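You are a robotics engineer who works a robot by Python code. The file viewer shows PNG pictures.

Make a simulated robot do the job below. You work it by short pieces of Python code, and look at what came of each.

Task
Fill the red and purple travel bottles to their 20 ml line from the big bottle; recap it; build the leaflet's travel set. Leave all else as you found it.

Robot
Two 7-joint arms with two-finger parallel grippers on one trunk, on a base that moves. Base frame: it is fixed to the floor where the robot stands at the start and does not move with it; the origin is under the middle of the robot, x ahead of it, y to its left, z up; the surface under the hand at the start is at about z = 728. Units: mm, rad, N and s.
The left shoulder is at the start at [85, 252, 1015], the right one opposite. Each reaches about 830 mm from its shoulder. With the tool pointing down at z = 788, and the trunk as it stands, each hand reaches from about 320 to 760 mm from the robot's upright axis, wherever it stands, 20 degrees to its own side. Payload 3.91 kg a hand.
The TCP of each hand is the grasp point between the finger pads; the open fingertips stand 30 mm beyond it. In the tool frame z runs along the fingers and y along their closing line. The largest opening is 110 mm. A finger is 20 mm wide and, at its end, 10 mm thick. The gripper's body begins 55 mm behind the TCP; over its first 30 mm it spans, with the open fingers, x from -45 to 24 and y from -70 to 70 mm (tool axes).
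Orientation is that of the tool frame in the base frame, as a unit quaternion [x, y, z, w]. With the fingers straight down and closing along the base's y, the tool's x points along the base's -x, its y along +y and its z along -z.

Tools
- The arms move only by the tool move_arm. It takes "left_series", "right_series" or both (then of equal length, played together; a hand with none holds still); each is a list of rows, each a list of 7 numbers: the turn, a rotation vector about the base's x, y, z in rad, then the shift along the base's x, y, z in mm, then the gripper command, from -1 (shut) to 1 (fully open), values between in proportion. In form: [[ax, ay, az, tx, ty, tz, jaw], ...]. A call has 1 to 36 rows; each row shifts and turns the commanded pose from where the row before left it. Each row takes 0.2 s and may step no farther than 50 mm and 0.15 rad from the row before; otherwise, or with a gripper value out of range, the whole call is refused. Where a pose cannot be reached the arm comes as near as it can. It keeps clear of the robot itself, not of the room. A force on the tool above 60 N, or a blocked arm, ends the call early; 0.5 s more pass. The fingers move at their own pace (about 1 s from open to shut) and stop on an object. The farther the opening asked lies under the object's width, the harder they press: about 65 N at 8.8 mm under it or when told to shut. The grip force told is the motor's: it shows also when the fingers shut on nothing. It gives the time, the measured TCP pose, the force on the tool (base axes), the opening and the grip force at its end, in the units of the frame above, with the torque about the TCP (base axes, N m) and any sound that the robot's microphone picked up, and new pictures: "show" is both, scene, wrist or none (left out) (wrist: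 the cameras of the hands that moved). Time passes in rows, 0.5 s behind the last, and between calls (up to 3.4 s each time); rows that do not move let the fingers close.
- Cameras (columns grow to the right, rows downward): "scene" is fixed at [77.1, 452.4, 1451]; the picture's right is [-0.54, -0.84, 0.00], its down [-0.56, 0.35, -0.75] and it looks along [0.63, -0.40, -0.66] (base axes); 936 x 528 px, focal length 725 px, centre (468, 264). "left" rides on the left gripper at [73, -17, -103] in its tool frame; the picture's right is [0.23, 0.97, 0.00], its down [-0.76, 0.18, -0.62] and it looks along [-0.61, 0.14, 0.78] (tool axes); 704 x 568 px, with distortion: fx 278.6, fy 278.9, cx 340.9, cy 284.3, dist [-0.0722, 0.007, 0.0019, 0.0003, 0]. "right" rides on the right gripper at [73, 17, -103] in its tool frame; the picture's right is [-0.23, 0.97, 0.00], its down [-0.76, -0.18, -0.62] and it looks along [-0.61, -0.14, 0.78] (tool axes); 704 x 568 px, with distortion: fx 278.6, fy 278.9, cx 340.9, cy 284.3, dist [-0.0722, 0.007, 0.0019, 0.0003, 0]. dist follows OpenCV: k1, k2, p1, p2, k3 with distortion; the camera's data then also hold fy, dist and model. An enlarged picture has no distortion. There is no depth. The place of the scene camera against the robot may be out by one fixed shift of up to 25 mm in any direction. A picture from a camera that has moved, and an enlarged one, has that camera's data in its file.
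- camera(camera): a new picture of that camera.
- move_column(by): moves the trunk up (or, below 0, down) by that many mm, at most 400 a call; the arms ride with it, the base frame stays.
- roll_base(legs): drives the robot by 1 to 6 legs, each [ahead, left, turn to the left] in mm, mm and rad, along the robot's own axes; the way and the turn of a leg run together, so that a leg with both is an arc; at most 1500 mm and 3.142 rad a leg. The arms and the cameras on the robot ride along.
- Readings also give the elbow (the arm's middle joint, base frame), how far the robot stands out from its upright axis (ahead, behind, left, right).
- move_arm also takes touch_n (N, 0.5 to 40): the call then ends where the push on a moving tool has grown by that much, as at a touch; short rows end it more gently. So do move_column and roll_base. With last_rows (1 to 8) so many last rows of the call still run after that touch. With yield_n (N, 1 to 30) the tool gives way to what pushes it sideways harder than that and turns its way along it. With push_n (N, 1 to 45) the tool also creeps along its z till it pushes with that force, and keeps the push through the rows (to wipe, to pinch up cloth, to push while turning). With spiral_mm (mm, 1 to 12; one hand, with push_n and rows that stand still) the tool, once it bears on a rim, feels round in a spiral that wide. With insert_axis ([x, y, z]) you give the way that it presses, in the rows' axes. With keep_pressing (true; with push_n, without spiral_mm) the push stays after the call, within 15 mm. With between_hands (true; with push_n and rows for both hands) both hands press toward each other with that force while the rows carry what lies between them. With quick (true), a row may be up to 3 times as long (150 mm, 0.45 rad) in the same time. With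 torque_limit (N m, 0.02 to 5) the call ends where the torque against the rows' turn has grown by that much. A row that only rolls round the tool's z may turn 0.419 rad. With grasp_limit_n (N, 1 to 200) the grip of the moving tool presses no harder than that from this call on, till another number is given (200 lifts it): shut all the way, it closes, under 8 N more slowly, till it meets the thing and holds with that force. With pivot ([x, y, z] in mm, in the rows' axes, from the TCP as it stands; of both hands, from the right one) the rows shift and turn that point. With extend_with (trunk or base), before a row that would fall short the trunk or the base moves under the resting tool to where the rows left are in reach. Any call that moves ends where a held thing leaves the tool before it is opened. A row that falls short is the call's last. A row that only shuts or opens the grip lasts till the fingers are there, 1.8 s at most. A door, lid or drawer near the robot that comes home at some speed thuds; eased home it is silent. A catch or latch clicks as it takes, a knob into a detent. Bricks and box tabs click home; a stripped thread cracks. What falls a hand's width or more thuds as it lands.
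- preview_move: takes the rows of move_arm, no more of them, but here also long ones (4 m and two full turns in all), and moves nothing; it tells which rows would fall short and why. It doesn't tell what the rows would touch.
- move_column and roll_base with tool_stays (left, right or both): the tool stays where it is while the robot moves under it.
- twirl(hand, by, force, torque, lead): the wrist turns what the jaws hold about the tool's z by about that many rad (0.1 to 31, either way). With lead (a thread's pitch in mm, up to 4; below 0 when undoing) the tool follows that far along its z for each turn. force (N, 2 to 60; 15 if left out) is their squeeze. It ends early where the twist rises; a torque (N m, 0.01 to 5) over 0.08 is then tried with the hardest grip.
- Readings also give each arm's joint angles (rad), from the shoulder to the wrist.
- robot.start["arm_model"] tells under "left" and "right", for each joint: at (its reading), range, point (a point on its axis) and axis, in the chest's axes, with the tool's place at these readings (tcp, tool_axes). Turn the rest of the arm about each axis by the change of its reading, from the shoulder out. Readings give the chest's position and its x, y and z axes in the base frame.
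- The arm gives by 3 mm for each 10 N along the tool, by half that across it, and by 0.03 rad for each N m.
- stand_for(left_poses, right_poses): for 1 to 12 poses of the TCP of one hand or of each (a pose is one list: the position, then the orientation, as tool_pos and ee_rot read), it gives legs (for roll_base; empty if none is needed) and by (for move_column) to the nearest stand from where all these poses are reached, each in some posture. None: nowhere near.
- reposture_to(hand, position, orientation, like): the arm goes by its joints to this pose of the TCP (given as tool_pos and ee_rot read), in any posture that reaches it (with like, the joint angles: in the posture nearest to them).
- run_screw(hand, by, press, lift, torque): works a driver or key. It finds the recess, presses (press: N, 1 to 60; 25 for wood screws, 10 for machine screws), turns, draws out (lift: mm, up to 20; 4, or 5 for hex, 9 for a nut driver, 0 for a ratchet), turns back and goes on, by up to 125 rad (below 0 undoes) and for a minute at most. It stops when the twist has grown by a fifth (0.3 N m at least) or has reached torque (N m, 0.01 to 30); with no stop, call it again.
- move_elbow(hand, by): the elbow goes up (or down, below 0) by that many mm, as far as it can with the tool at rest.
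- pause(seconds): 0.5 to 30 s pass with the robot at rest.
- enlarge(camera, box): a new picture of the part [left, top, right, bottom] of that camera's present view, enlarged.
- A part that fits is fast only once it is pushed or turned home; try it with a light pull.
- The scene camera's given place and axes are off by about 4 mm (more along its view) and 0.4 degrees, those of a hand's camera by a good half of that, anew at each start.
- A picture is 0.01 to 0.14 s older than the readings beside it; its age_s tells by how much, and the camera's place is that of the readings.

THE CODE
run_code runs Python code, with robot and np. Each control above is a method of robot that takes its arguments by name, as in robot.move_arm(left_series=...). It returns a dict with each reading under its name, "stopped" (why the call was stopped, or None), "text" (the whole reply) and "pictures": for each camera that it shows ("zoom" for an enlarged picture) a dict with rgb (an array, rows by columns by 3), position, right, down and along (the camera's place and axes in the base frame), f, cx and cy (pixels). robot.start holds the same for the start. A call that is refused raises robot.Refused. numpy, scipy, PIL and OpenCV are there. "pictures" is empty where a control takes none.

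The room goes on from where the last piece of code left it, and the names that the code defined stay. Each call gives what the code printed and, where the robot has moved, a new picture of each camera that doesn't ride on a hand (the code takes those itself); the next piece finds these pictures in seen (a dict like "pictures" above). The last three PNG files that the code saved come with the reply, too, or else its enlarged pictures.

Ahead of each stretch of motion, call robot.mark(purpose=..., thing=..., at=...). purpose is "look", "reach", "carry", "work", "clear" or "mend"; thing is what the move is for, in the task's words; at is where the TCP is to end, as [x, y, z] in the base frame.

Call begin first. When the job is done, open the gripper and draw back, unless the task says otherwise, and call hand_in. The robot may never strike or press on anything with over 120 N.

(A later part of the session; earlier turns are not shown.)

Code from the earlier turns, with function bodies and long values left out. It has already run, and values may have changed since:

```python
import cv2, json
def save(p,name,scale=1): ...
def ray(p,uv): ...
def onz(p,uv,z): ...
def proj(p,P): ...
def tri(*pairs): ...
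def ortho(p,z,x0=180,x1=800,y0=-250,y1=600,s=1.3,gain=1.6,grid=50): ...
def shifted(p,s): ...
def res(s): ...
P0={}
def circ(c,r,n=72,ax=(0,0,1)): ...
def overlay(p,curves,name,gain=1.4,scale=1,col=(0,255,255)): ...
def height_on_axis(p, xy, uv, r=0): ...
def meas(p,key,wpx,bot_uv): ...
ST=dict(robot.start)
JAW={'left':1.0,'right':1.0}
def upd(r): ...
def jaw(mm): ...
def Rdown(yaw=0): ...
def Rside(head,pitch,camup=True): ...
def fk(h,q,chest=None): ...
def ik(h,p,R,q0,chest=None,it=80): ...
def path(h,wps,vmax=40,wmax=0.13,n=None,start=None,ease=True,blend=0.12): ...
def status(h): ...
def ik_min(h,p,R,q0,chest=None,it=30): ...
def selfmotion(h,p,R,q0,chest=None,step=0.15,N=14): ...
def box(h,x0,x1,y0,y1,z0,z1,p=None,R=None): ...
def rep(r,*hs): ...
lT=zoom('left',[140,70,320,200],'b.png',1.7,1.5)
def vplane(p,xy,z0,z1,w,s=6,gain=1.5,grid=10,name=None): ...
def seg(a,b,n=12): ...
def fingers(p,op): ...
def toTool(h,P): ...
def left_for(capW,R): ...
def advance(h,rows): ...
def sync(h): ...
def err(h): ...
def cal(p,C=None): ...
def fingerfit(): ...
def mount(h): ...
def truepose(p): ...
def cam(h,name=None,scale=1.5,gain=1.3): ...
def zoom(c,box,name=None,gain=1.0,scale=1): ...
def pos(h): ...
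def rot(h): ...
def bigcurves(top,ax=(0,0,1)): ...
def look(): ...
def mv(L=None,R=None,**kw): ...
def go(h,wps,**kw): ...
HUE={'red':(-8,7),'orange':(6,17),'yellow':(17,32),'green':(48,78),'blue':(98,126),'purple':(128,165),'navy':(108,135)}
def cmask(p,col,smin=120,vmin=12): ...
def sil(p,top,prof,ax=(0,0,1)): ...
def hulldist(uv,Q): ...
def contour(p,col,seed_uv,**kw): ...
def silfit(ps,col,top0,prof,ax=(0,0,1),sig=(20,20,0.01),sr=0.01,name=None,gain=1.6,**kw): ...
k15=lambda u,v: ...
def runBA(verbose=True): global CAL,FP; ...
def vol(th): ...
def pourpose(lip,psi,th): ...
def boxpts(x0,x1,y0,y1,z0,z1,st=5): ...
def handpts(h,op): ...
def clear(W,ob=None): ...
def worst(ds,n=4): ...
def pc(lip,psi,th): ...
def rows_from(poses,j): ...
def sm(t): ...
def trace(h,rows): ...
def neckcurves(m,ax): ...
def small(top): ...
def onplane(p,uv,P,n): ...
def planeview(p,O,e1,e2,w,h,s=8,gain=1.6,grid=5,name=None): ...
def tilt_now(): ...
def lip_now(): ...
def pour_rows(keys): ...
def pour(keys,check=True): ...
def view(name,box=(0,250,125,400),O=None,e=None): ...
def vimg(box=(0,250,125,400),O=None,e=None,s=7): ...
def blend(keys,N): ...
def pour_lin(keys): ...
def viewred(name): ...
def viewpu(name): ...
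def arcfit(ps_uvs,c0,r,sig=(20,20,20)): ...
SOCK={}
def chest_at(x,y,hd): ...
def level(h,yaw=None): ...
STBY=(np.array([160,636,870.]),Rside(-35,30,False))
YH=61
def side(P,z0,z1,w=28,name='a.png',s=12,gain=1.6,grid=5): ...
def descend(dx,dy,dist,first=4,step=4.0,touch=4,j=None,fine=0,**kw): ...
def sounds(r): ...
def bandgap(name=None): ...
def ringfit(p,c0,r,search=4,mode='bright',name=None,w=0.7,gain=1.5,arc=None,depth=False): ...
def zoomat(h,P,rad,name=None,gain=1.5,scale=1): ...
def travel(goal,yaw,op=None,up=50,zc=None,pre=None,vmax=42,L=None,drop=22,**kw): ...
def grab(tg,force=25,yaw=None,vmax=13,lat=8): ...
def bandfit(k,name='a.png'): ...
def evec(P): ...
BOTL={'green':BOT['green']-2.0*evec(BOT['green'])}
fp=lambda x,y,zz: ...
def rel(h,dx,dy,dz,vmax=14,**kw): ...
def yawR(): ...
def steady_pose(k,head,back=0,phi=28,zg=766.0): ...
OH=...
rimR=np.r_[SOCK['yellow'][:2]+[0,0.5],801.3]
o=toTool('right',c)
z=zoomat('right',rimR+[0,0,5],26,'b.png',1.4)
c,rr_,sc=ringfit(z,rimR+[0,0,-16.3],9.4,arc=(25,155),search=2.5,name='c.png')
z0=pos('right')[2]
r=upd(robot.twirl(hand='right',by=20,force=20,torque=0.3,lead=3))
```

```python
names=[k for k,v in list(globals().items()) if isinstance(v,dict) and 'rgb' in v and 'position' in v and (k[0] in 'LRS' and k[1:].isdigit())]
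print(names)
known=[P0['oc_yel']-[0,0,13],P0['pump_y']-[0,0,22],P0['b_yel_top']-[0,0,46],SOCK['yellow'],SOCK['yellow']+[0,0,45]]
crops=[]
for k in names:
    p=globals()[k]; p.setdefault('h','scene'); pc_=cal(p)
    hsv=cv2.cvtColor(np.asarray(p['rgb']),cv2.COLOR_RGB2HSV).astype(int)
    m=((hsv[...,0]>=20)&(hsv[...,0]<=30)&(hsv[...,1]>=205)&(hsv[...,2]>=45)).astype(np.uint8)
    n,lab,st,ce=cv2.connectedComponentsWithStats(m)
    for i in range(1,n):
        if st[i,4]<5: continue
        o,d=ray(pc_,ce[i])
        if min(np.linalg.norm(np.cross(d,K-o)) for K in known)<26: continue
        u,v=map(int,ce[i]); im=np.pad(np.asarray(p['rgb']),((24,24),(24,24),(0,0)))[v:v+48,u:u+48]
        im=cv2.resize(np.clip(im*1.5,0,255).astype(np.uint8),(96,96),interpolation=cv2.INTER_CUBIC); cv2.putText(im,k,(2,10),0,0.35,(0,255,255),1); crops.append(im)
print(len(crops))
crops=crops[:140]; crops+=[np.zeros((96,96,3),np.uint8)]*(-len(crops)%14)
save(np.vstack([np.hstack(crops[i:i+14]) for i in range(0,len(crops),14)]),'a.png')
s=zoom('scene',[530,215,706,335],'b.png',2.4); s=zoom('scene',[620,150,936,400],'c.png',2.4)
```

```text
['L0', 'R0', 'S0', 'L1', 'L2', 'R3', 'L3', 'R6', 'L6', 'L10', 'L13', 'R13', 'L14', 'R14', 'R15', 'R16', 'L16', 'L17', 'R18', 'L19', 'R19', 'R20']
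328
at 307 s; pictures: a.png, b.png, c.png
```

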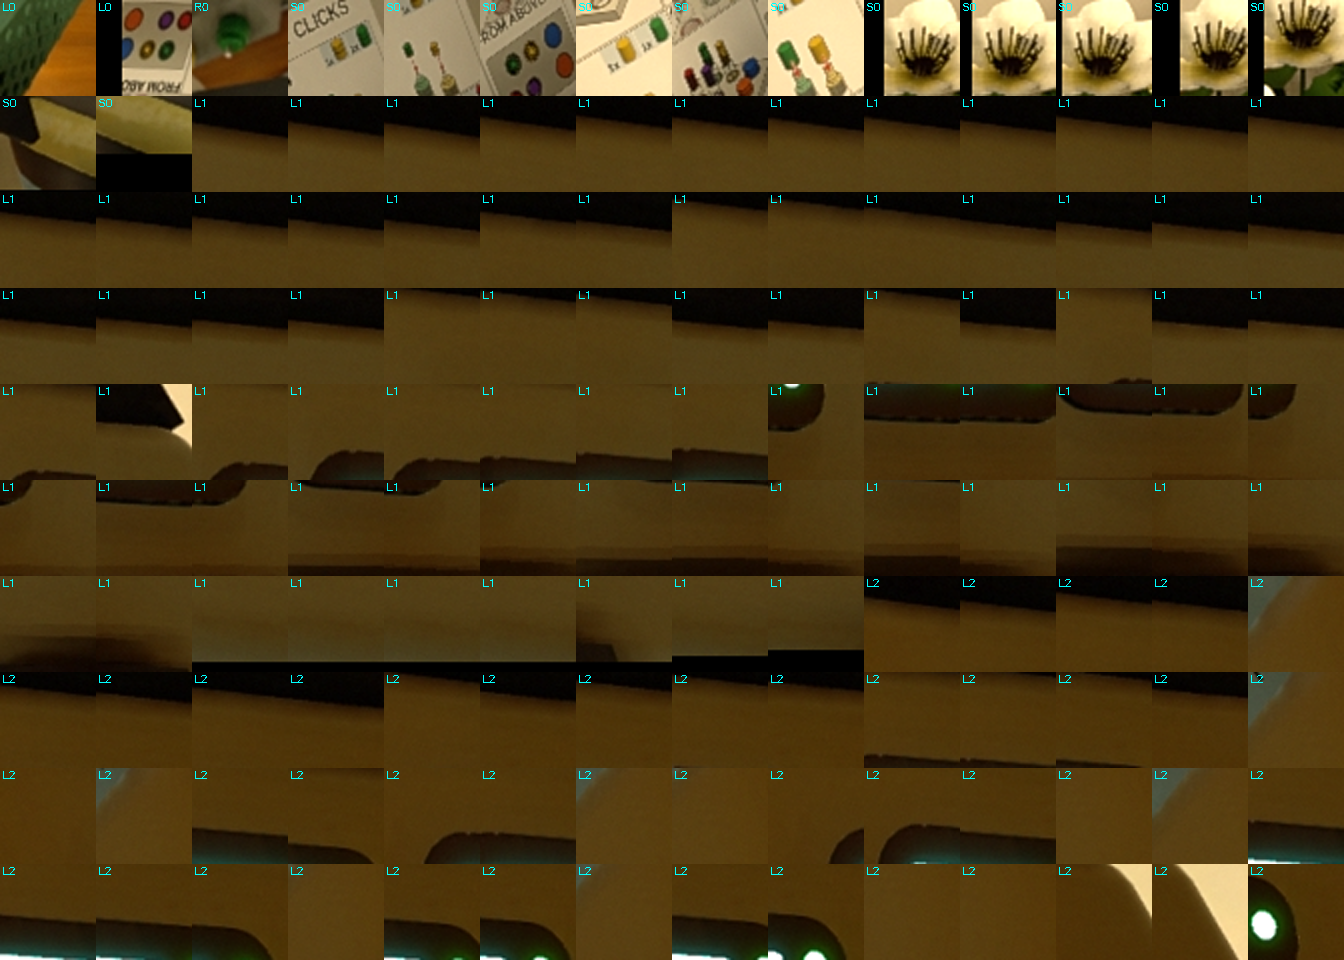

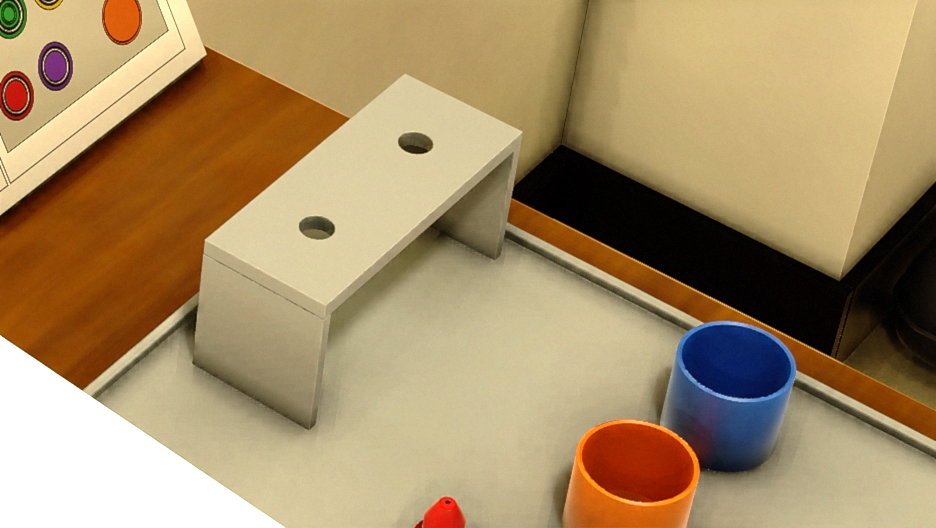

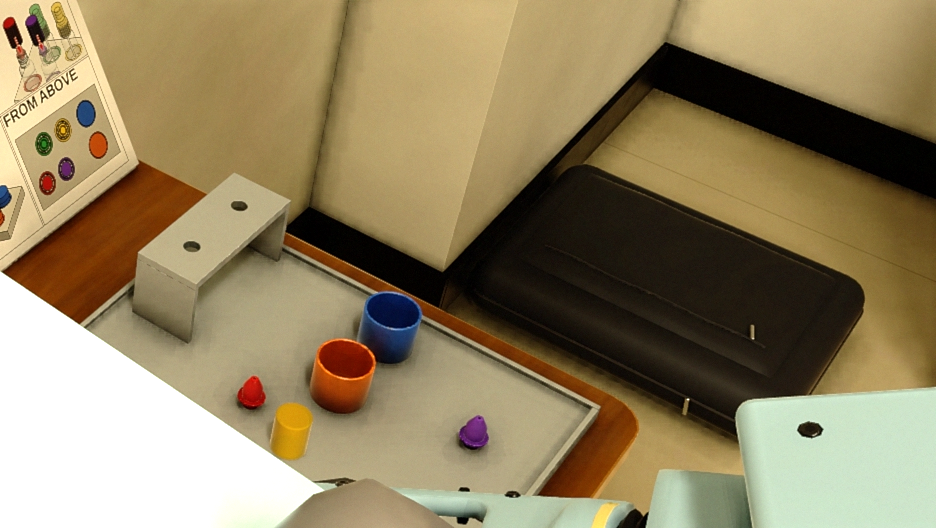

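```python
j40=jaw(36); zt=rot('left').apply([0,0,1])
rl=[[0]*6+[j40]]*3+path('left',[(pos('left')-36*zt,None),(np.array([215,530,835.]),Rside(-12,29,False),45),(STBY[0]+[12,-8,0],STBY[1],70)],start=(pos('left'),rot('left'),j40),vmax=24)
OH['yellowP']=(np.r_[BOTL['yellow'][:2],824],12.6)
print(len(rl),worst([clear(R.apply(handpts('left',36))+p,OH) for p,R in trace('left',rl)]))
bg=P0['btn_grn'].copy(); bg[2]=747.3
robot.mark(purpose='reach',thing='green button',at=list(map(float,bg+[0,0,21])))
r=travel(bg+[0,0,48],YH,op=26,up=42,zc=880,drop=55,L=rl); rep(r,'left','right')
BTN=[(0,5.9),(0.6,6.5),(12,6.5)]
z=zoomat('right',bg,20); t,dr,q=silfit(z,'green',bg,BTN,sig=(9,9,0.5),sr=1,name='a.png',smin=110); o=toTool('right',t); print(t,dr,q,o)
R21=cam('right','b.png'); side((BOTL['green']+BOTL['yellow'])/2,745,835,name='c.png',s=9,w=45);
```

```text
15 [('yellow', 0.8), ('holder', 1.7), ('yellowP', 2.4), ('green', 4.7)]
t 311.0 stopped: None
left p=[170.4 626.9 871.7] F=[-0.1 -0.1 -0.2] T=[0.04, -0.01, -0.02] open=69.7 grip=0.0 q=[1.64, 1.1, -1.07, 1.97, 2.04, -0.82, -0.81] elbow [-271.9  710.4  939.2]
right p=[514.  123.2 796.2] F=[0.1 0.4 0.2] T=[0.01, -0.01, -0.01] open=26.3 grip=0.2 q=[1.82, 1.44, -1.28, 2.05, 1.5, -1.54, 0.29] elbow [ 422.  -168.9  998.9]
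  > left joints allow a turn about the tool's z of: [2.269, -4.363]
  > right joints allow a turn about the tool's z of: [2.618, -3.142]
[514.6 124.6 747.3] -1.0854123857696054 0.33678756476683935 [-1.6 -0.  48.9]
at 311 s; pictures: scene, a.png, b.png, c.png
```

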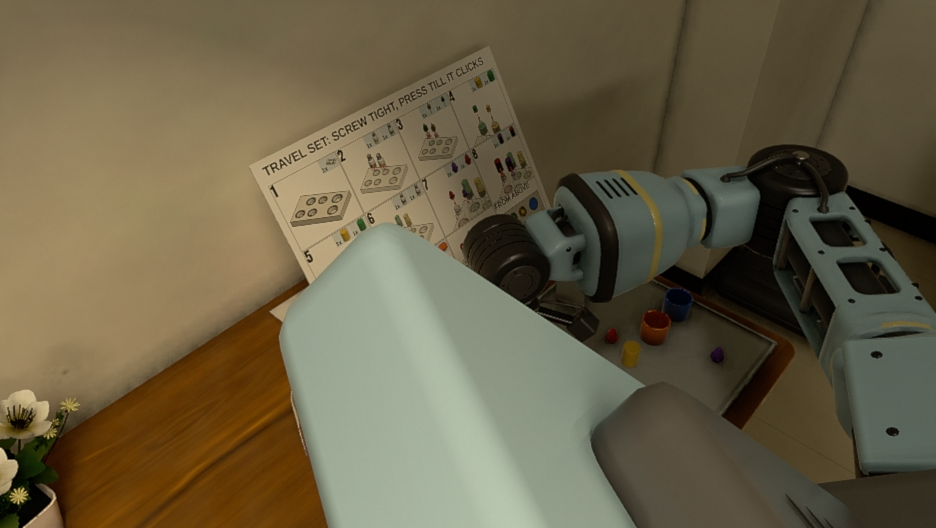

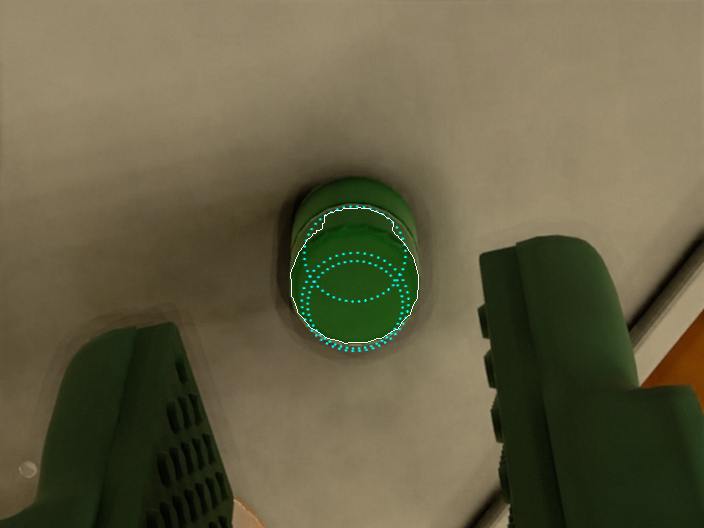

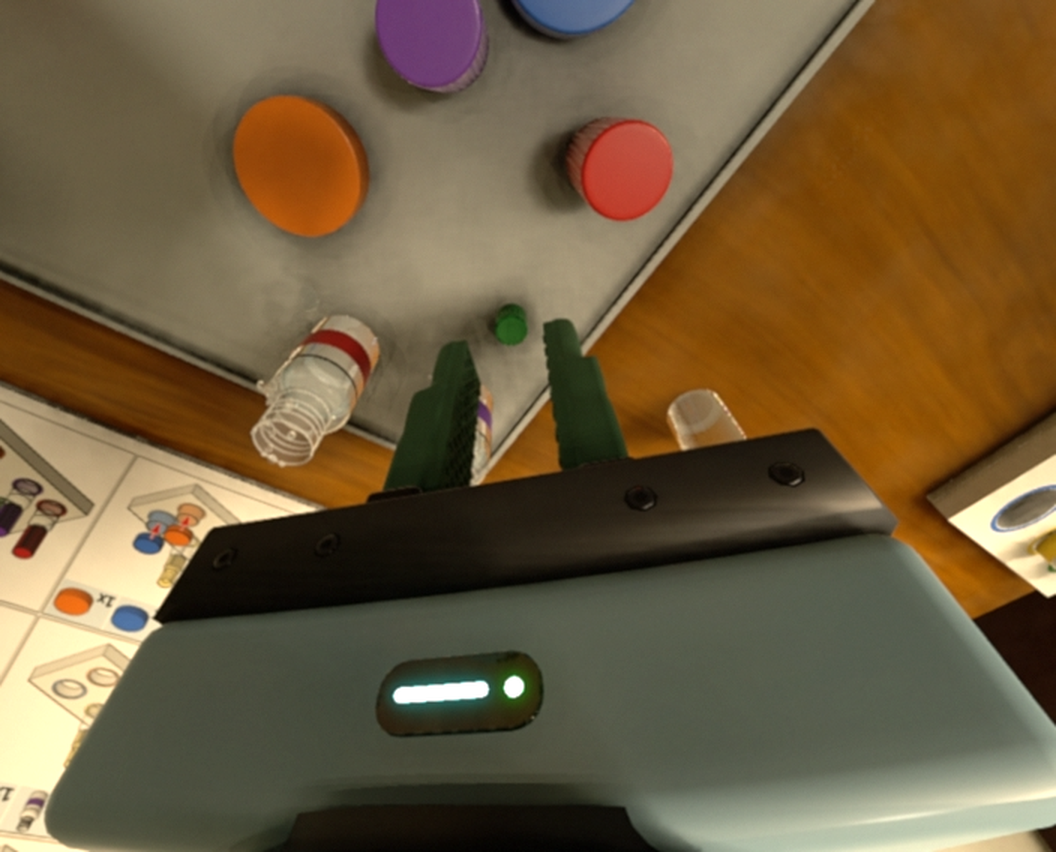

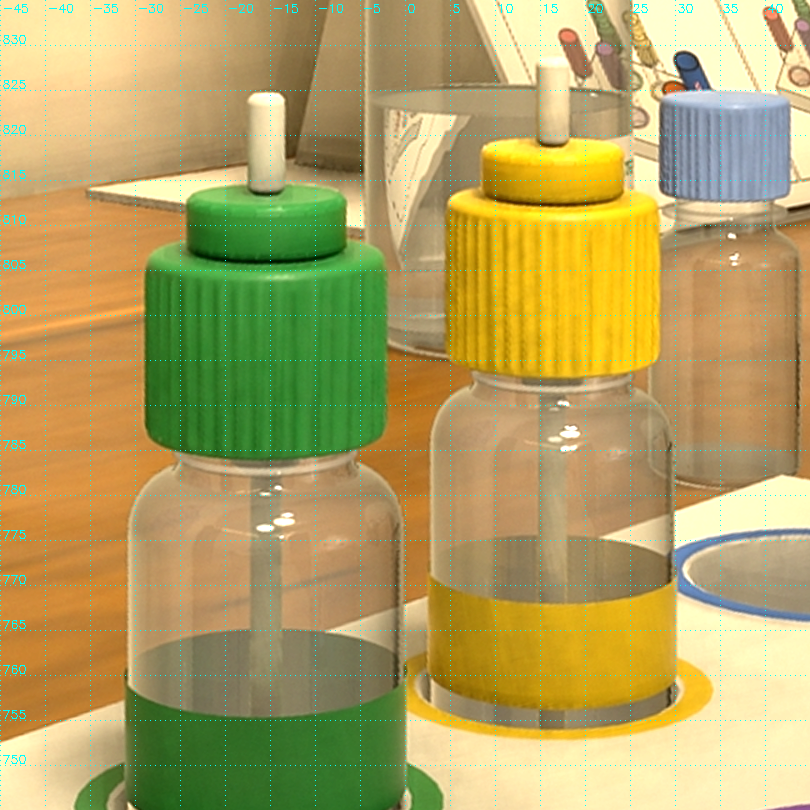

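```python
def contour(p,col,seed_uv,close=7,**kw):
    m=cv2.morphologyEx(cmask(p,col,**kw),cv2.MORPH_CLOSE,cv2.getStructuringElement(cv2.MORPH_ELLIPSE,(close,close)))
    cs,_=cv2.findContours(m,cv2.RETR_EXTERNAL,cv2.CHAIN_APPROX_NONE)
    c=max(cs,key=lambda c: cv2.pointPolygonTest(c,tuple(map(float,seed_uv)),True)+1e-4*cv2.contourArea(c))[:,0].astype(float)
    H,W=m.shape; c=c[(c[:,0]>1)&(c[:,1]>1)&(c[:,0]<W-2)&(c[:,1]<H-2)]
    return c[::max(1,len(c)//300)]
HUE['green']=(40,80)
for H_ in (11,12,13):
    BTN=[(0,5.9),(0.6,6.5),(H_,6.5)]
    t,dr,q=silfit(z,'green',bg,BTN,sig=(9,9,0.01),sr=1,name='a.png',smin=100,vmin=5); print(H_,t,dr,q,toTool('right',t))
vplane(cal(lT),P0['btn_grn'],728,755,15,s=22,grid=2,name='b.png');
```

```text
11 [513.2 122.9 747.3] 0.24379926891180062 0.8520971302428256 [ 0.5  0.4 48.9]
12 [513.3 123.1 747.3] 0.13061323993729576 0.9028697571743929 [ 0.3  0.4 48.9]
13 [513.4 123.3 747.3] 0.02268354683409601 0.9381898454746137 [ 0.1  0.3 48.9]
at 311 s; pictures: a.png, b.png
```

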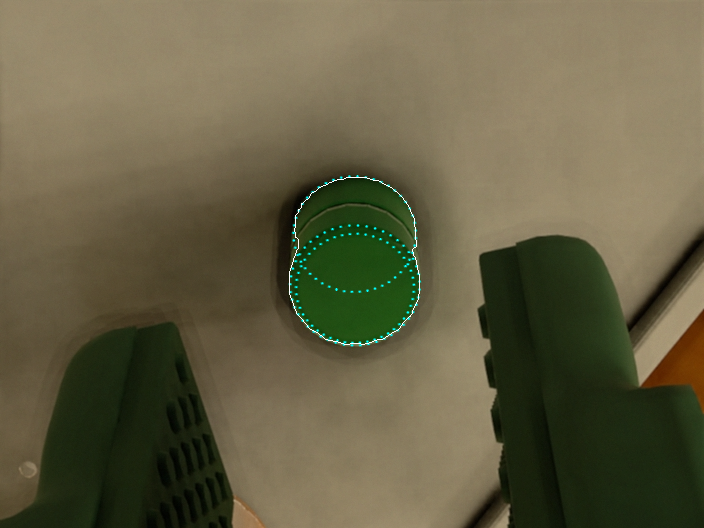

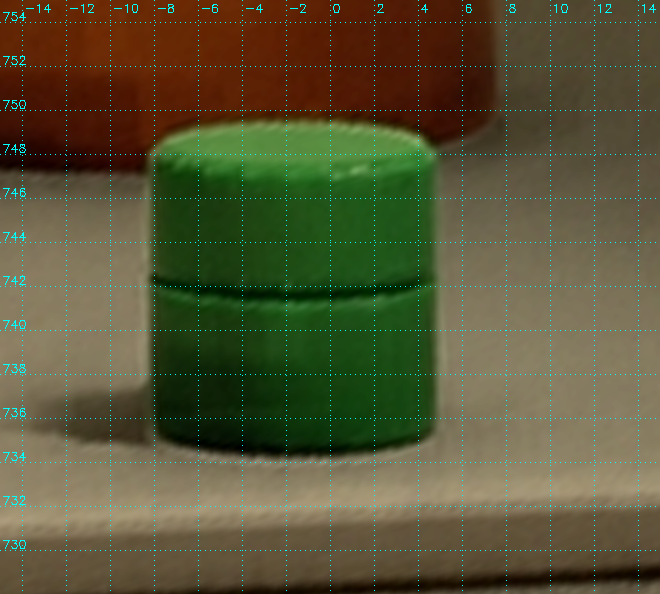

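```python
BTN=[(0,5.9),(0.6,6.5),(13,6.5)]
grab(pos('right')+rot('right').apply([0.6,0.4,27.4]),force=35,vmax=9)
z=zoomat('right',pos('right')-[0,0,25],20,'b.png',2.0)
stemG=np.r_[SOCK['green'][:2]+[-0.3,0.8],821.5]
robot.mark(purpose='carry',thing='green button',at=list(map(float,stemG+[0,0,27])))
r=travel(stemG+[0,0,33.5+9],YH,up=75,zc=895,drop=14); rep(r,'right')
z=zoomat('right',stemG+[0,0,3],20,'c.png',1.8)
side(BOTL['green'],805,850,name='a.png',s=18,w=18,grid=2);
```

```text
grab right p=[512.5 121.5 768.2] F=[-0.7  0.1  0.6] T=[-0.01, -0.03, -0.02] open=12.2 grip=26.0 q=[1.76, 1.44, -1.3, 2.05, 1.45, -1.46, 0.3] None
t 317.1 stopped: None
right p=[313.6 537.5 865. ] F=[-0.4  0.3 -1.4] T=[-0.01, 0.0, 0.02] open=12.1 grip=32.0 q=[2.14, 0.1, -1.42, 1.3, 1.5, -1.71, 0.86] elbow [ 395.6  244.2 1015.4]
  > right joints allow a turn about the tool's z of: [2.094, -3.84]
at 317 s; pictures: scene, b.png, c.png, a.png
```

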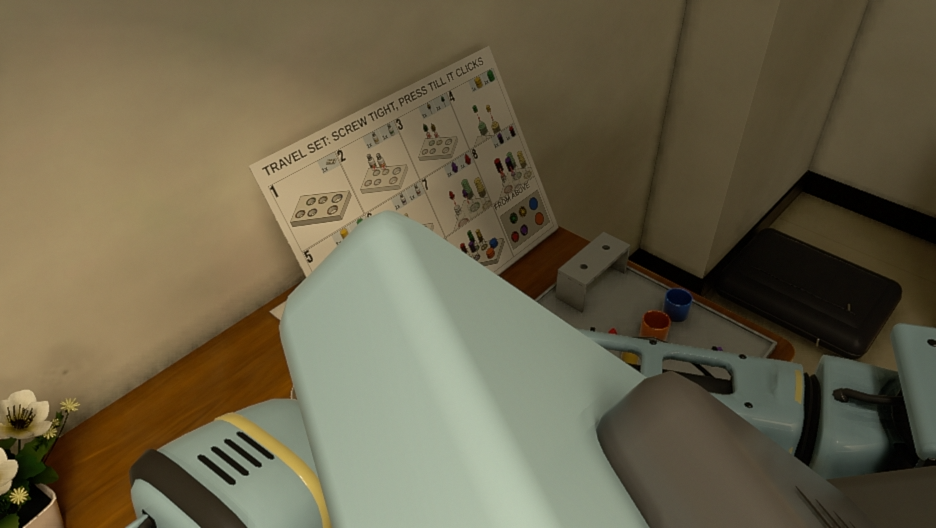

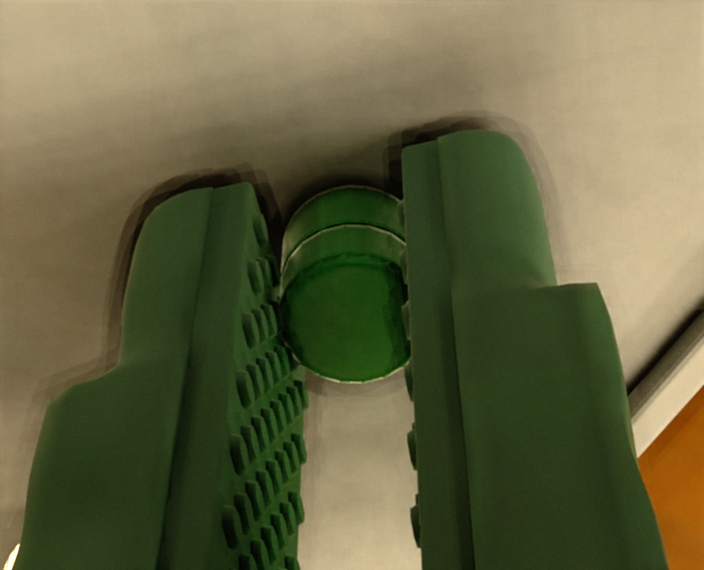

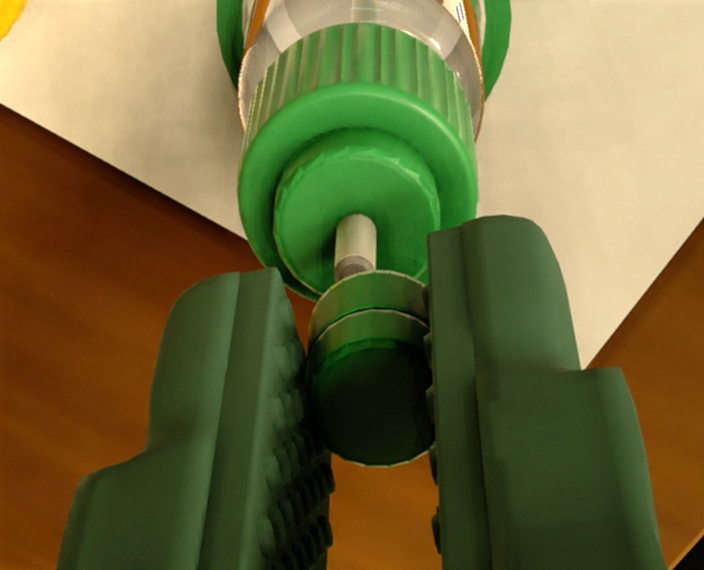

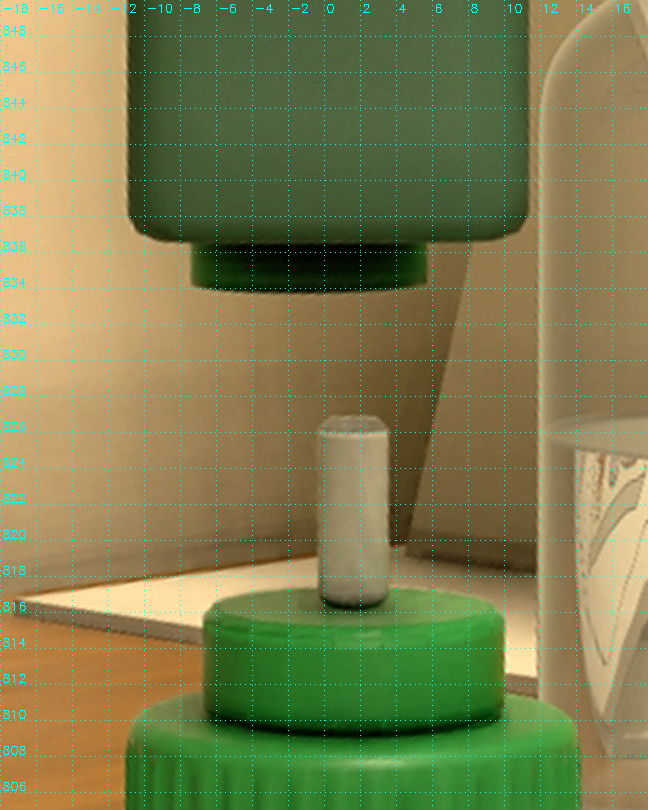

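```python
import inspect
print(pos('right'),pos('left'),JAW)
print({k:v for k,v in ST.items() if k not in ('pictures','text')})
```

```text
[313.6 537.5 865. ] [170.5 627.1 871.5] {'left': 0.2727272727272727, 'right': -1.0}
{'stopped': None, 'clock': 317.1, 'left_tool_pos': [171.2, 625.9, 868.6], 'left_ee_rot': [0.261, 0.826, -0.149, 0.477], 'left_ft_force': [0.7, 1.1, -0.6], 'left_ft_torque': [0.01, 0.01, -0.04], 'left_opening': 69.7, 'left_grasp_force': 0.2, 'left_joint angles': [1.632, 1.098, -1.075, 1.962, 2.033, -0.817, -0.813], 'left_elbow': [-269.5, 706.9, 940.9], 'right_tool_pos': [316.0, 538.3, 865.5], 'right_ee_rot': [-0.511, 0.86, -0.002, 0.001], 'right_ft_force': [-0.4, 0.3, -1.4], 'right_ft_torque': [-0.01, 0.0, 0.02], 'right_opening': 12.1, 'right_grasp_force': 32.0, 'right_joint angles': [2.145, 0.103, -1.415, 1.302, 1.499, -1.714, 0.864], 'right_elbow': [395.6, 244.2, 1015.4], 'trunk travel left (down, up)': [-278.0, 236.0], 'robot x, y, heading': [-90.0, 148.4, 0.747], 'stands out': [607.0, 318.0, 612.0, 325.0], 'chest position': [-37.1, 195.3, 1032.2], 'chest axes': [[0.6054, 0.5573, -0.5682], [-0.6773, 0.7357, -0.0001], [0.418, 0.3849, 0.8229]], 'arm_model': {'left': {'at': [0.9732, 2.02406, -0.23283, 2.39965, 1.97885, -1.37061, 0.65188], 'range': [[-1.15192, 2.96706], [-0.40143, 2.56563], [-2.56563, 2.56563], [0.03491, 2.51327], [-2.86234, 2.86234], [-2.00713, 2.00713], [-3.00197, 3.00197]], 'point': [[20.0, 182.0, 0.0], [20.0, 252.0, 0.0], [-16.1, 341.8, 24.6], [-78.9, 554.2, 102.6], [3.6, 516.2, 150.7], [160.9, 392.1, 209.8], [192.3, 392.1, 164.7]], 'axis': [[0.0, -1.0, 0.0], [0.5627, 0.0, 0.8267], [0.362, -0.899, -0.2464], [0.5934, 0.4261, -0.6829], [-0.7527, 0.5945, -0.283], [-0.4974, -0.795, -0.3473], [-0.5725, 0.0, 0.8199]], 'slides': [False, False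, False, False, False, False, False], 'tcp': [269.6, 392.1, 54.0], 'tool_axes': [[-0.8199, -0.0002, -0.5725], [-0.0002, 1.0, -0.0001], [0.5725, 0.0, -0.8199]]}, 'right': {'at': [2.33368, 0.05585, -1.13062, 1.59314, 1.75109, -2.0101, 1.61199], 'range': [[-1.15192, 2.96706], [-0.40143, 2.56563], [-2.56563, 2.56563], [0.03491, 2.51327], [-2.86234, 2.86234], [-2.00713, 2.00713], [-3.00197, 3.00197]], 'point': [[20.0, -182.0, 0.0], [20.0, -252.0, 0.0], [92.1, -257.6, 68.9], [252.4, -243.5, 239.9], [247.0, -155.7, 293.0], [189.7, 33.2, 361.4], [221.2, 33.2, 316.3]], 'axis': [[0.0, -1.0, 0.0], [0.6911, 0.0, -0.7228], [0.7217, -0.0559, 0.69], [-0.6424, -0.4254, 0.6375], [-0.274, 0.9043, 0.3274], [0.8193, 0.0412, 0.5719], [0.5724, 0.0, -0.82]], 'slides': [False, False, False, False, False, False, False], 'tcp': [298.5, 33.2, 205.6], 'tool_axes': [[-0.82, 0.0, -0.5724], [0.0, 1.0, 0.0], [0.5724, 0.0, -0.82]]}}, "left joints allow a turn about the tool's z of": [2.269, -4.363], "right joints allow a turn about the tool's z of": [2.094, -3.84], 'fingers rolled': 7.173, 'strokes': 5, 'left_mean force': [-0.01, 0.04, 0.14], 'right_mean force': [-0.19, 0.18, 0.01], 'stopped in row 5 (right hand)': "the force on the tool changed by as much as was asked; the commanded pose now lies on the row's line, as far along as the tool got", 'the right tool went since the first touch': [0.2, -2.1, 0.2], 'stopped in row 3 (right hand)': 'it sank and bears again, or is held from two sides; the commanded pose is now the measured one', 'stopped in row 5 (left hand)': "the force on the tool changed by as much as was asked; the commanded pose now lies on the row's line, as far along as the tool got", 'stopped in row 10 (right hand)': "the force on the tool changed by as much as was asked; the commanded pose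 now lies on the row's line, as far along as the tool got", 'stopped in row 7 (right hand)': "the force on the tool changed by as much as was asked; the commanded pose now lies on the row's line, as far along as the tool got", 'stopped in row 8 (right hand)': "the force on the tool changed by as much as was asked; the commanded pose now lies on the row's line, as far along as the tool got", 'stopped in row 12 (right hand)': "the force on the tool changed by as much as was asked; the commanded pose now lies on the row's line, as far along as the tool got"}
at 317 s; pictures: none, as the robot has not moved
```

```python
robot.mark(purpose="carry",thing="green button",at=[315.4,534.7,857])
r=rel('right',2.3,-0.5,5.0)
rep(r,'right')
zl,e,im=side(np.r_[BOTL['green'][:2],830],808,850,w=18,name='a.png',s=18)
z=zoomat('right',np.r_[SOCK['green'][:2],824],18,'b.png',gain=1.8)
```

```text
t 318.0 stopped: None
right p=[314.1 534.2 859.6] F=[-0.4  0.   0.1] T=[-0.02, 0.0, -0.04] open=12.1 grip=32.4 q=[2.13, 0.11, -1.42, 1.32, 1.49, -1.71, 0.87] elbow [ 395.4  242.6 1013.6]
  > right joints allow a turn about the tool's z of: [2.094, -3.84]
at 318 s; pictures: scene, a.png, b.png
```

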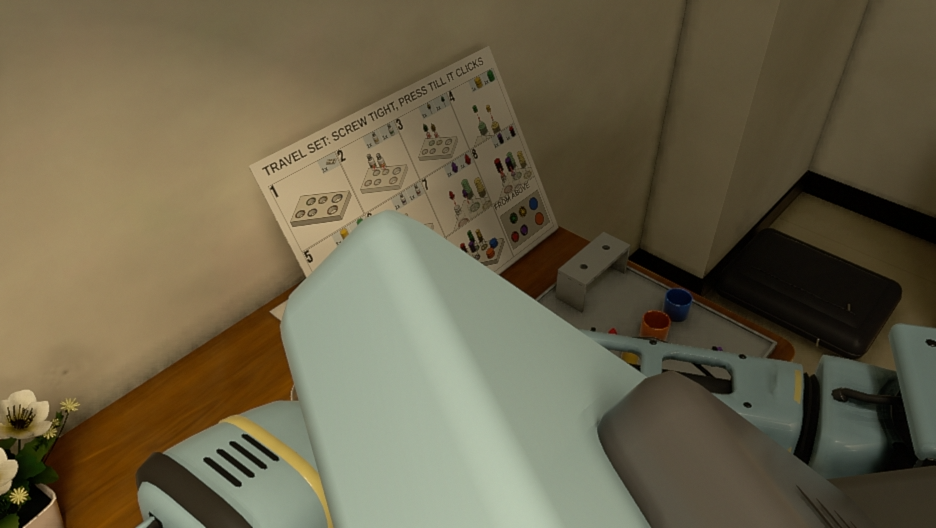

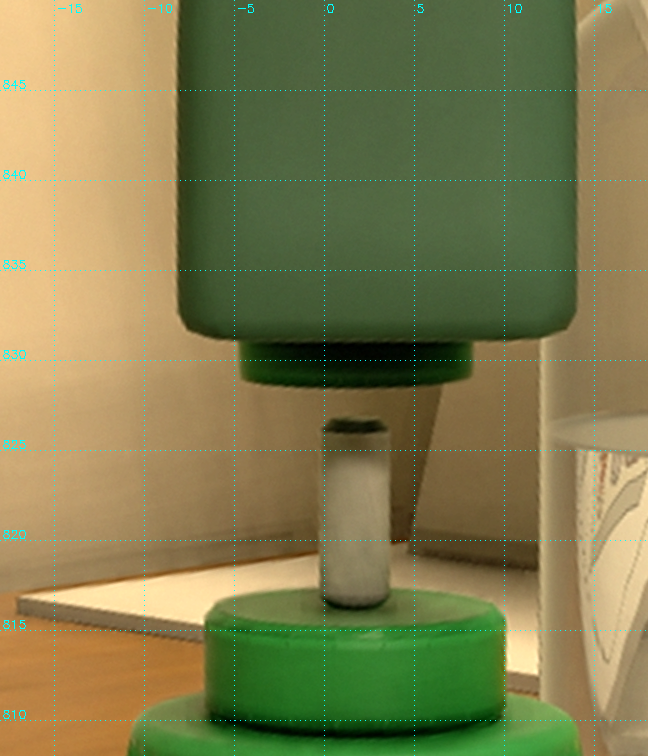

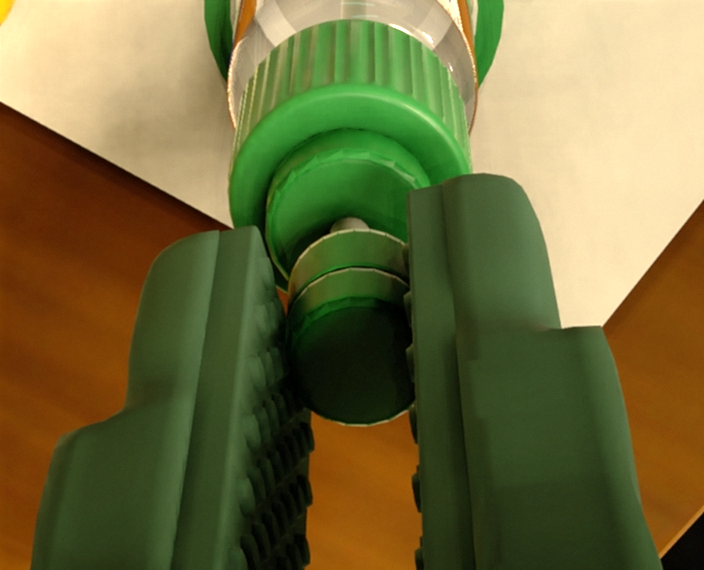

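```python
robot.mark(purpose="work",thing="green button",at=[314.1,534.2,850])
r=descend(0,0,12,first=2,step=2,touch=4,fine=6)
rep(r,'right')
zl,e,im=side(np.r_[BOTL['green'][:2],830],808,850,w=18,name='a.png',s=18)
```

```text
went down 10.4 | F [ 0.4  0.1 -0.1] | stopped in row 8 (right hand): the force | ['heard: snap']
t 320.2 stopped: stopped in row 8 (right hand): the force on the tool changed by as much as was asked; the commanded pose now lies on the row's line, as far along as the tool got
right p=[313.9 535.6 849.2] F=[ 0.4  0.1 -0.1] T=[0.02, 0.0, -0.01] open=12.1 grip=32.1 q=[2.12, 0.12, -1.42, 1.32, 1.48, -1.7, 0.87] elbow [ 397.1  240.2 1009.5]
  > right joints allow a turn about the tool's z of: [2.094, -3.84]
  > heard: snap
  > stopped in row 8 (right hand): the force on the tool changed by as much as was asked; the commanded pose now lies on the row's line, as far along as the tool got
at 320 s; pictures: scene, a.png
```

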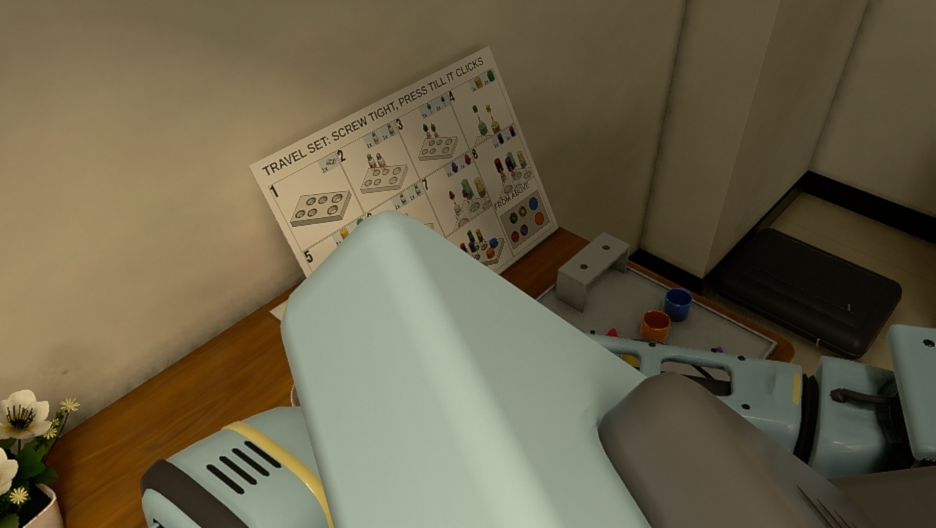

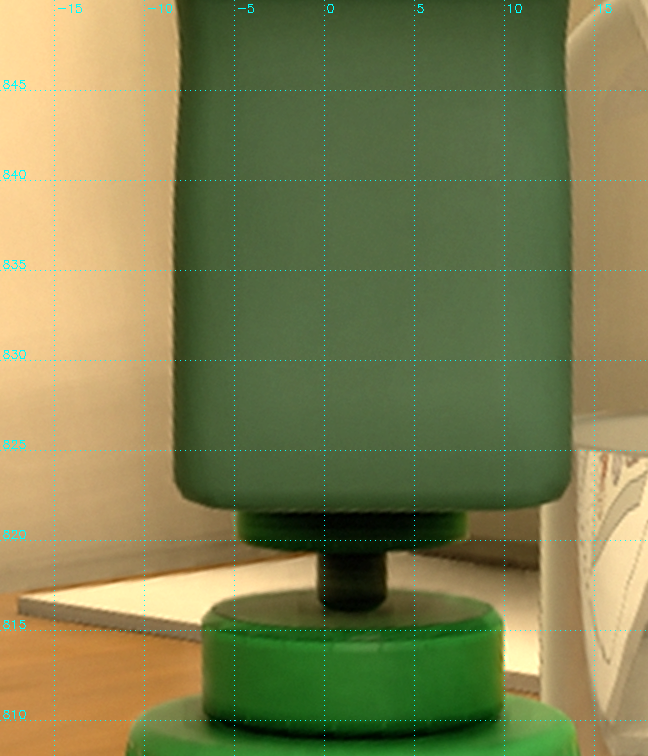

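```python
robot.mark(purpose="work",thing="green button",at=[313.9,535.6,852])
r=mv(R=[[0,0,0,0,0,1.6,-1.],[0,0,0,0,0,1.6,-1.]])
rep(r,'right')
zl,e,im=side(np.r_[BOTL['green'][:2],830],808,850,w=18,name='a.png',s=18)
```

```text
t 320.9 stopped: None
right p=[314.8 533.5 852.8] F=[1.1 0.3 0.6] T=[0.0, -0.01, -0.01] open=12.1 grip=31.9 q=[2.12, 0.12, -1.42, 1.32, 1.48, -1.7, 0.87] elbow [ 397.4  239.2 1005.7]
  > right joints allow a turn about the tool's z of: [2.094, -3.84]
at 321 s; pictures: scene, a.png
```

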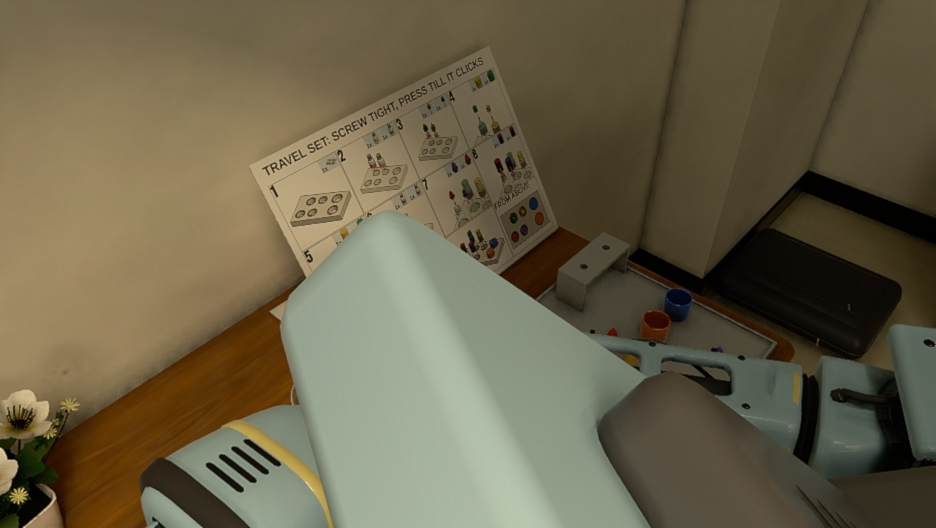

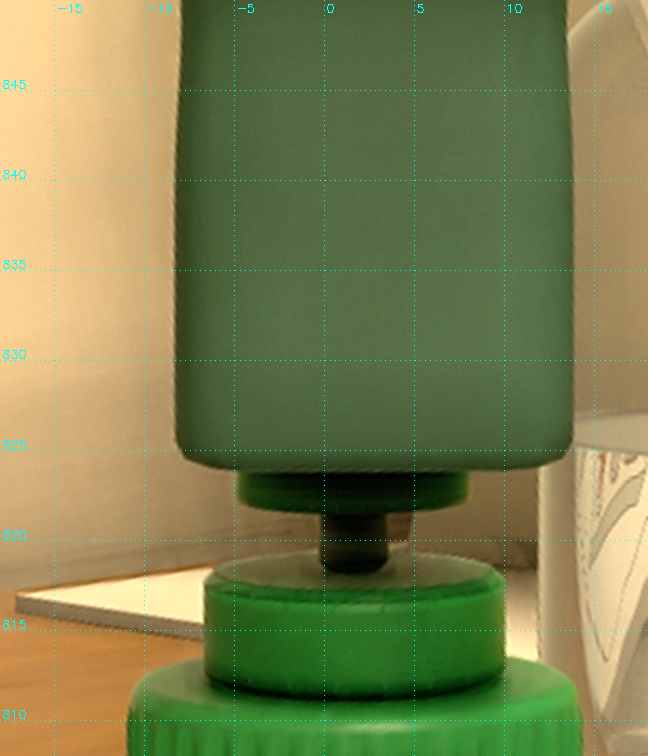

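```python
print({k:np.round(v,1).tolist() for k,v in P0.items()})
S0=robot.start['pictures']
print(S0.keys())
save(np.clip(S0['scene']['rgb'].astype(float)*1.5,0,255),'a.png',1.7)
save(np.hstack([np.clip(S0[k]['rgb'].astype(float)*1.5,0,255) for k in ('left','right')]),'b.png',1.2)
pics=[k for k,v in globals().items() if isinstance(v,dict) and 'rgb' in v]
print(pics)
import os; print(sorted(os.listdir('.')))
```

```text
{'b_purple_top': [559.4, 138.8, 802.4], 'b_red_top': [575.3, 83.2, 802.9], 'b_yel_top': [591.1, 27.6, 803.8], 'b_grn_top': [606.9, -27.8, 804.4], 'lid_or': [527.0, 32.7, 745.9], 'cap_pu': [467.1, 43.0, 772.4], 'cap_red': [451.2, 100.6, 771.3], 'oc_grn': [483.2, -14.6, 762.7], 'oc_yel': [498.0, -66.9, 763.7], 'btn_grn': [513.6, 123.0, 746.9], 'dr_red': [537.4, -70.1, 760.8], 'dr_pu': [439.2, -162.0, 760.8], 'jar_or': [514.2, -123.0, 768.2], 'pump_y': [645.8, -145.8, 824.6], 'big_cap': [597.2, 312.8, 867.8], 'dec1': [479.4, 226.9, 798.2], 'pump_g': [630.3, -92.3, 824.9], 'st1': [598.3, -70.1, 788.1], 'st2': [631.1, -178.1, 789.9], 'jar_bl': [529.7, -178.0, 768.6], 'capU': [488.9, 91.1, 951.8], 'h_or': [290.5, 411.2, 750.4]}
dict_keys(['scene', 'right', 'left'])
['L0', 'R0', 'z1', 'z2', 'z3', 'zH', 'zB', 'sA', 'sB', 'sC', 'rA', 'rB', 'rC', 'lA', 'zb', 'a', 'b', 'c_', 'zR', 'zP', 'zD', 'zg', 'L1', 'lB', 'lT', 'sD', 'sd', 'fl1', 'fl2', 'fr1', 'fr2', 'L2', 'sE', 'R3', 'L3', 'r3a', 's3a', 'l3a', 'r3f1', 'r3f2', 'r3c', 's3c', 'p', 'l3b', 's3d', 'r4', 's4', 'r5', 's5', 'r5a', 'r5b', 'r5c', 'r5d', 'zl', 's', 'R6', 'L6', 'r6', 'l6', 'r6j', 'c6', 'r7', 'l7', 'r8', 'r9', 'r9b', 'l9', 'r10', 'c10', 'l10', 'L10', 's10', 'l0', 'r11', 's11', 'r11t', 'r12', 's12', 'L13', 'R13', 'z', 'zh', 'L14', 'R14', 'R14b', 'R15', 'R16', 'L16', 'zc', 'l16', 'l16b', 'L17', 'zl2', 'R18',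 'L19', 'R19', 'sc_', 'R20', 'pc_', 'R21']
['.link', '.mark', '.new', '.shown', 'a.png', 'b.png', 'c.png', 'l.png', 'leaf.png', 'now.json', 'pics', 'printed.txt', 'r.png']
at 321 s; pictures: a.png, b.png
```

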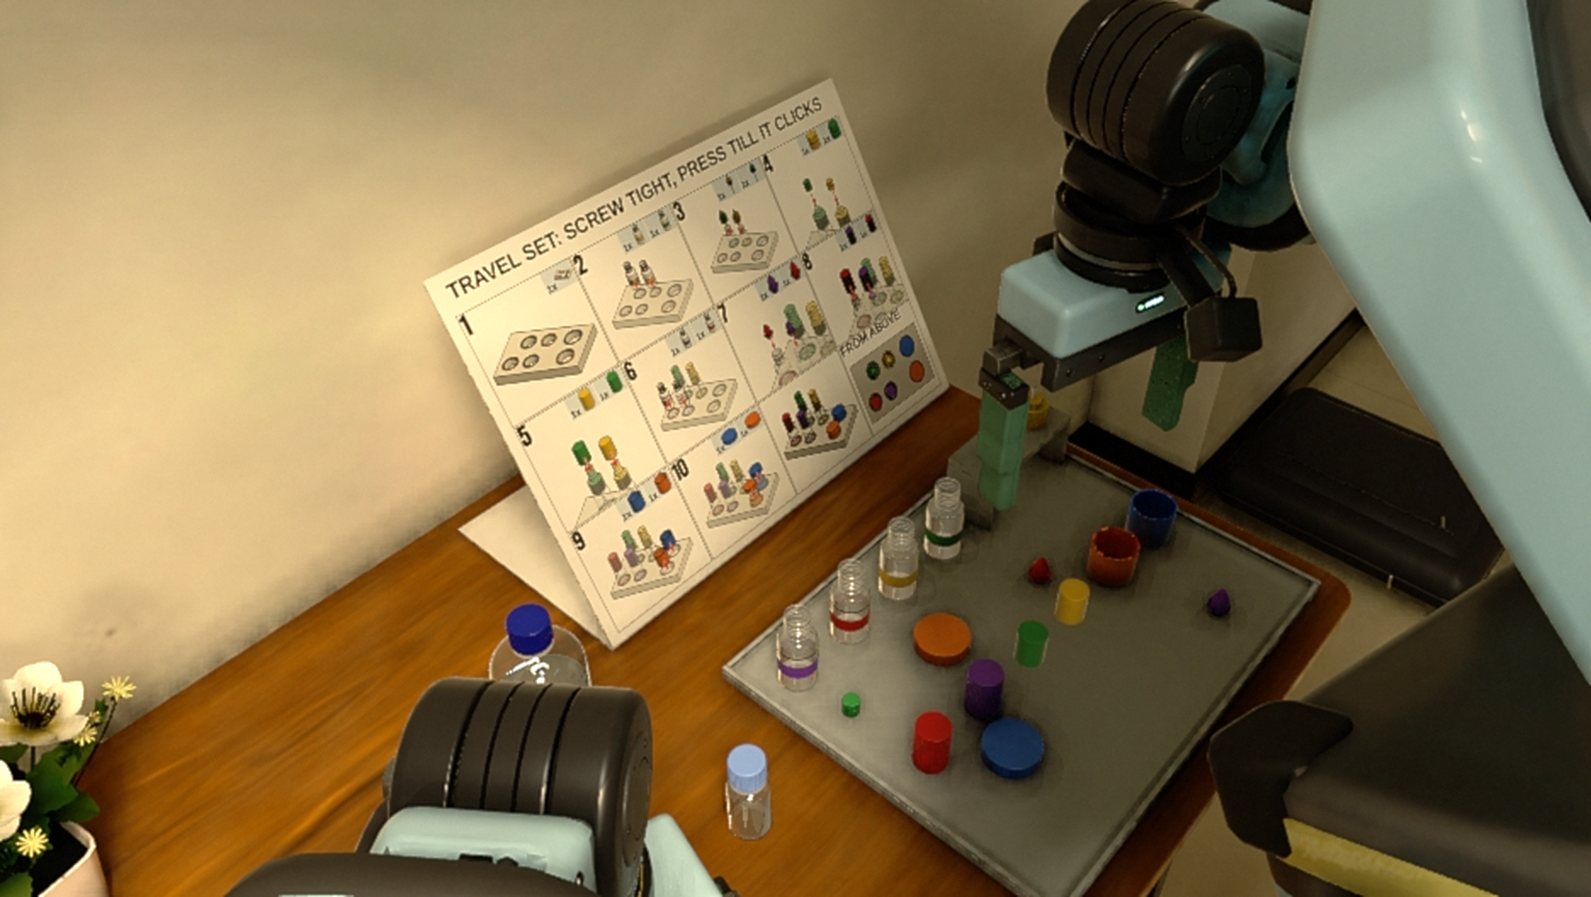

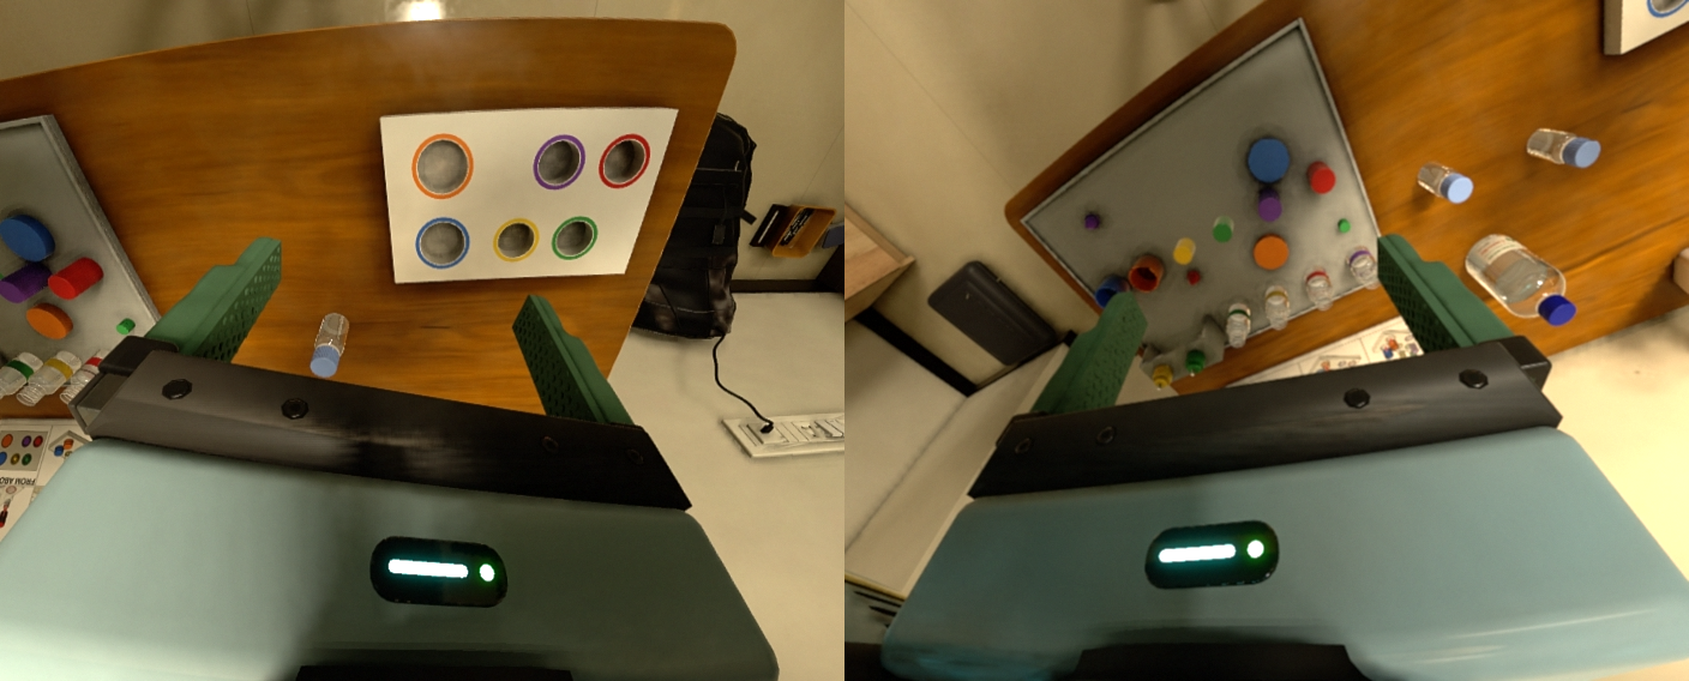

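```python
z=zoom('scene',[425,55,525,150],'a.png',1.7,1.3)
L=cam('left'); R=cam('right')
save(np.hstack([np.clip(k['rgb'].astype(float)*1.4,0,255) for k in (L,R)]),'b.png',1.2)
z=zoom('scene',[530,215,810,375],'c.png',2.2,1.5)
```

```text
at 321 s; pictures: a.png, b.png, c.png
```

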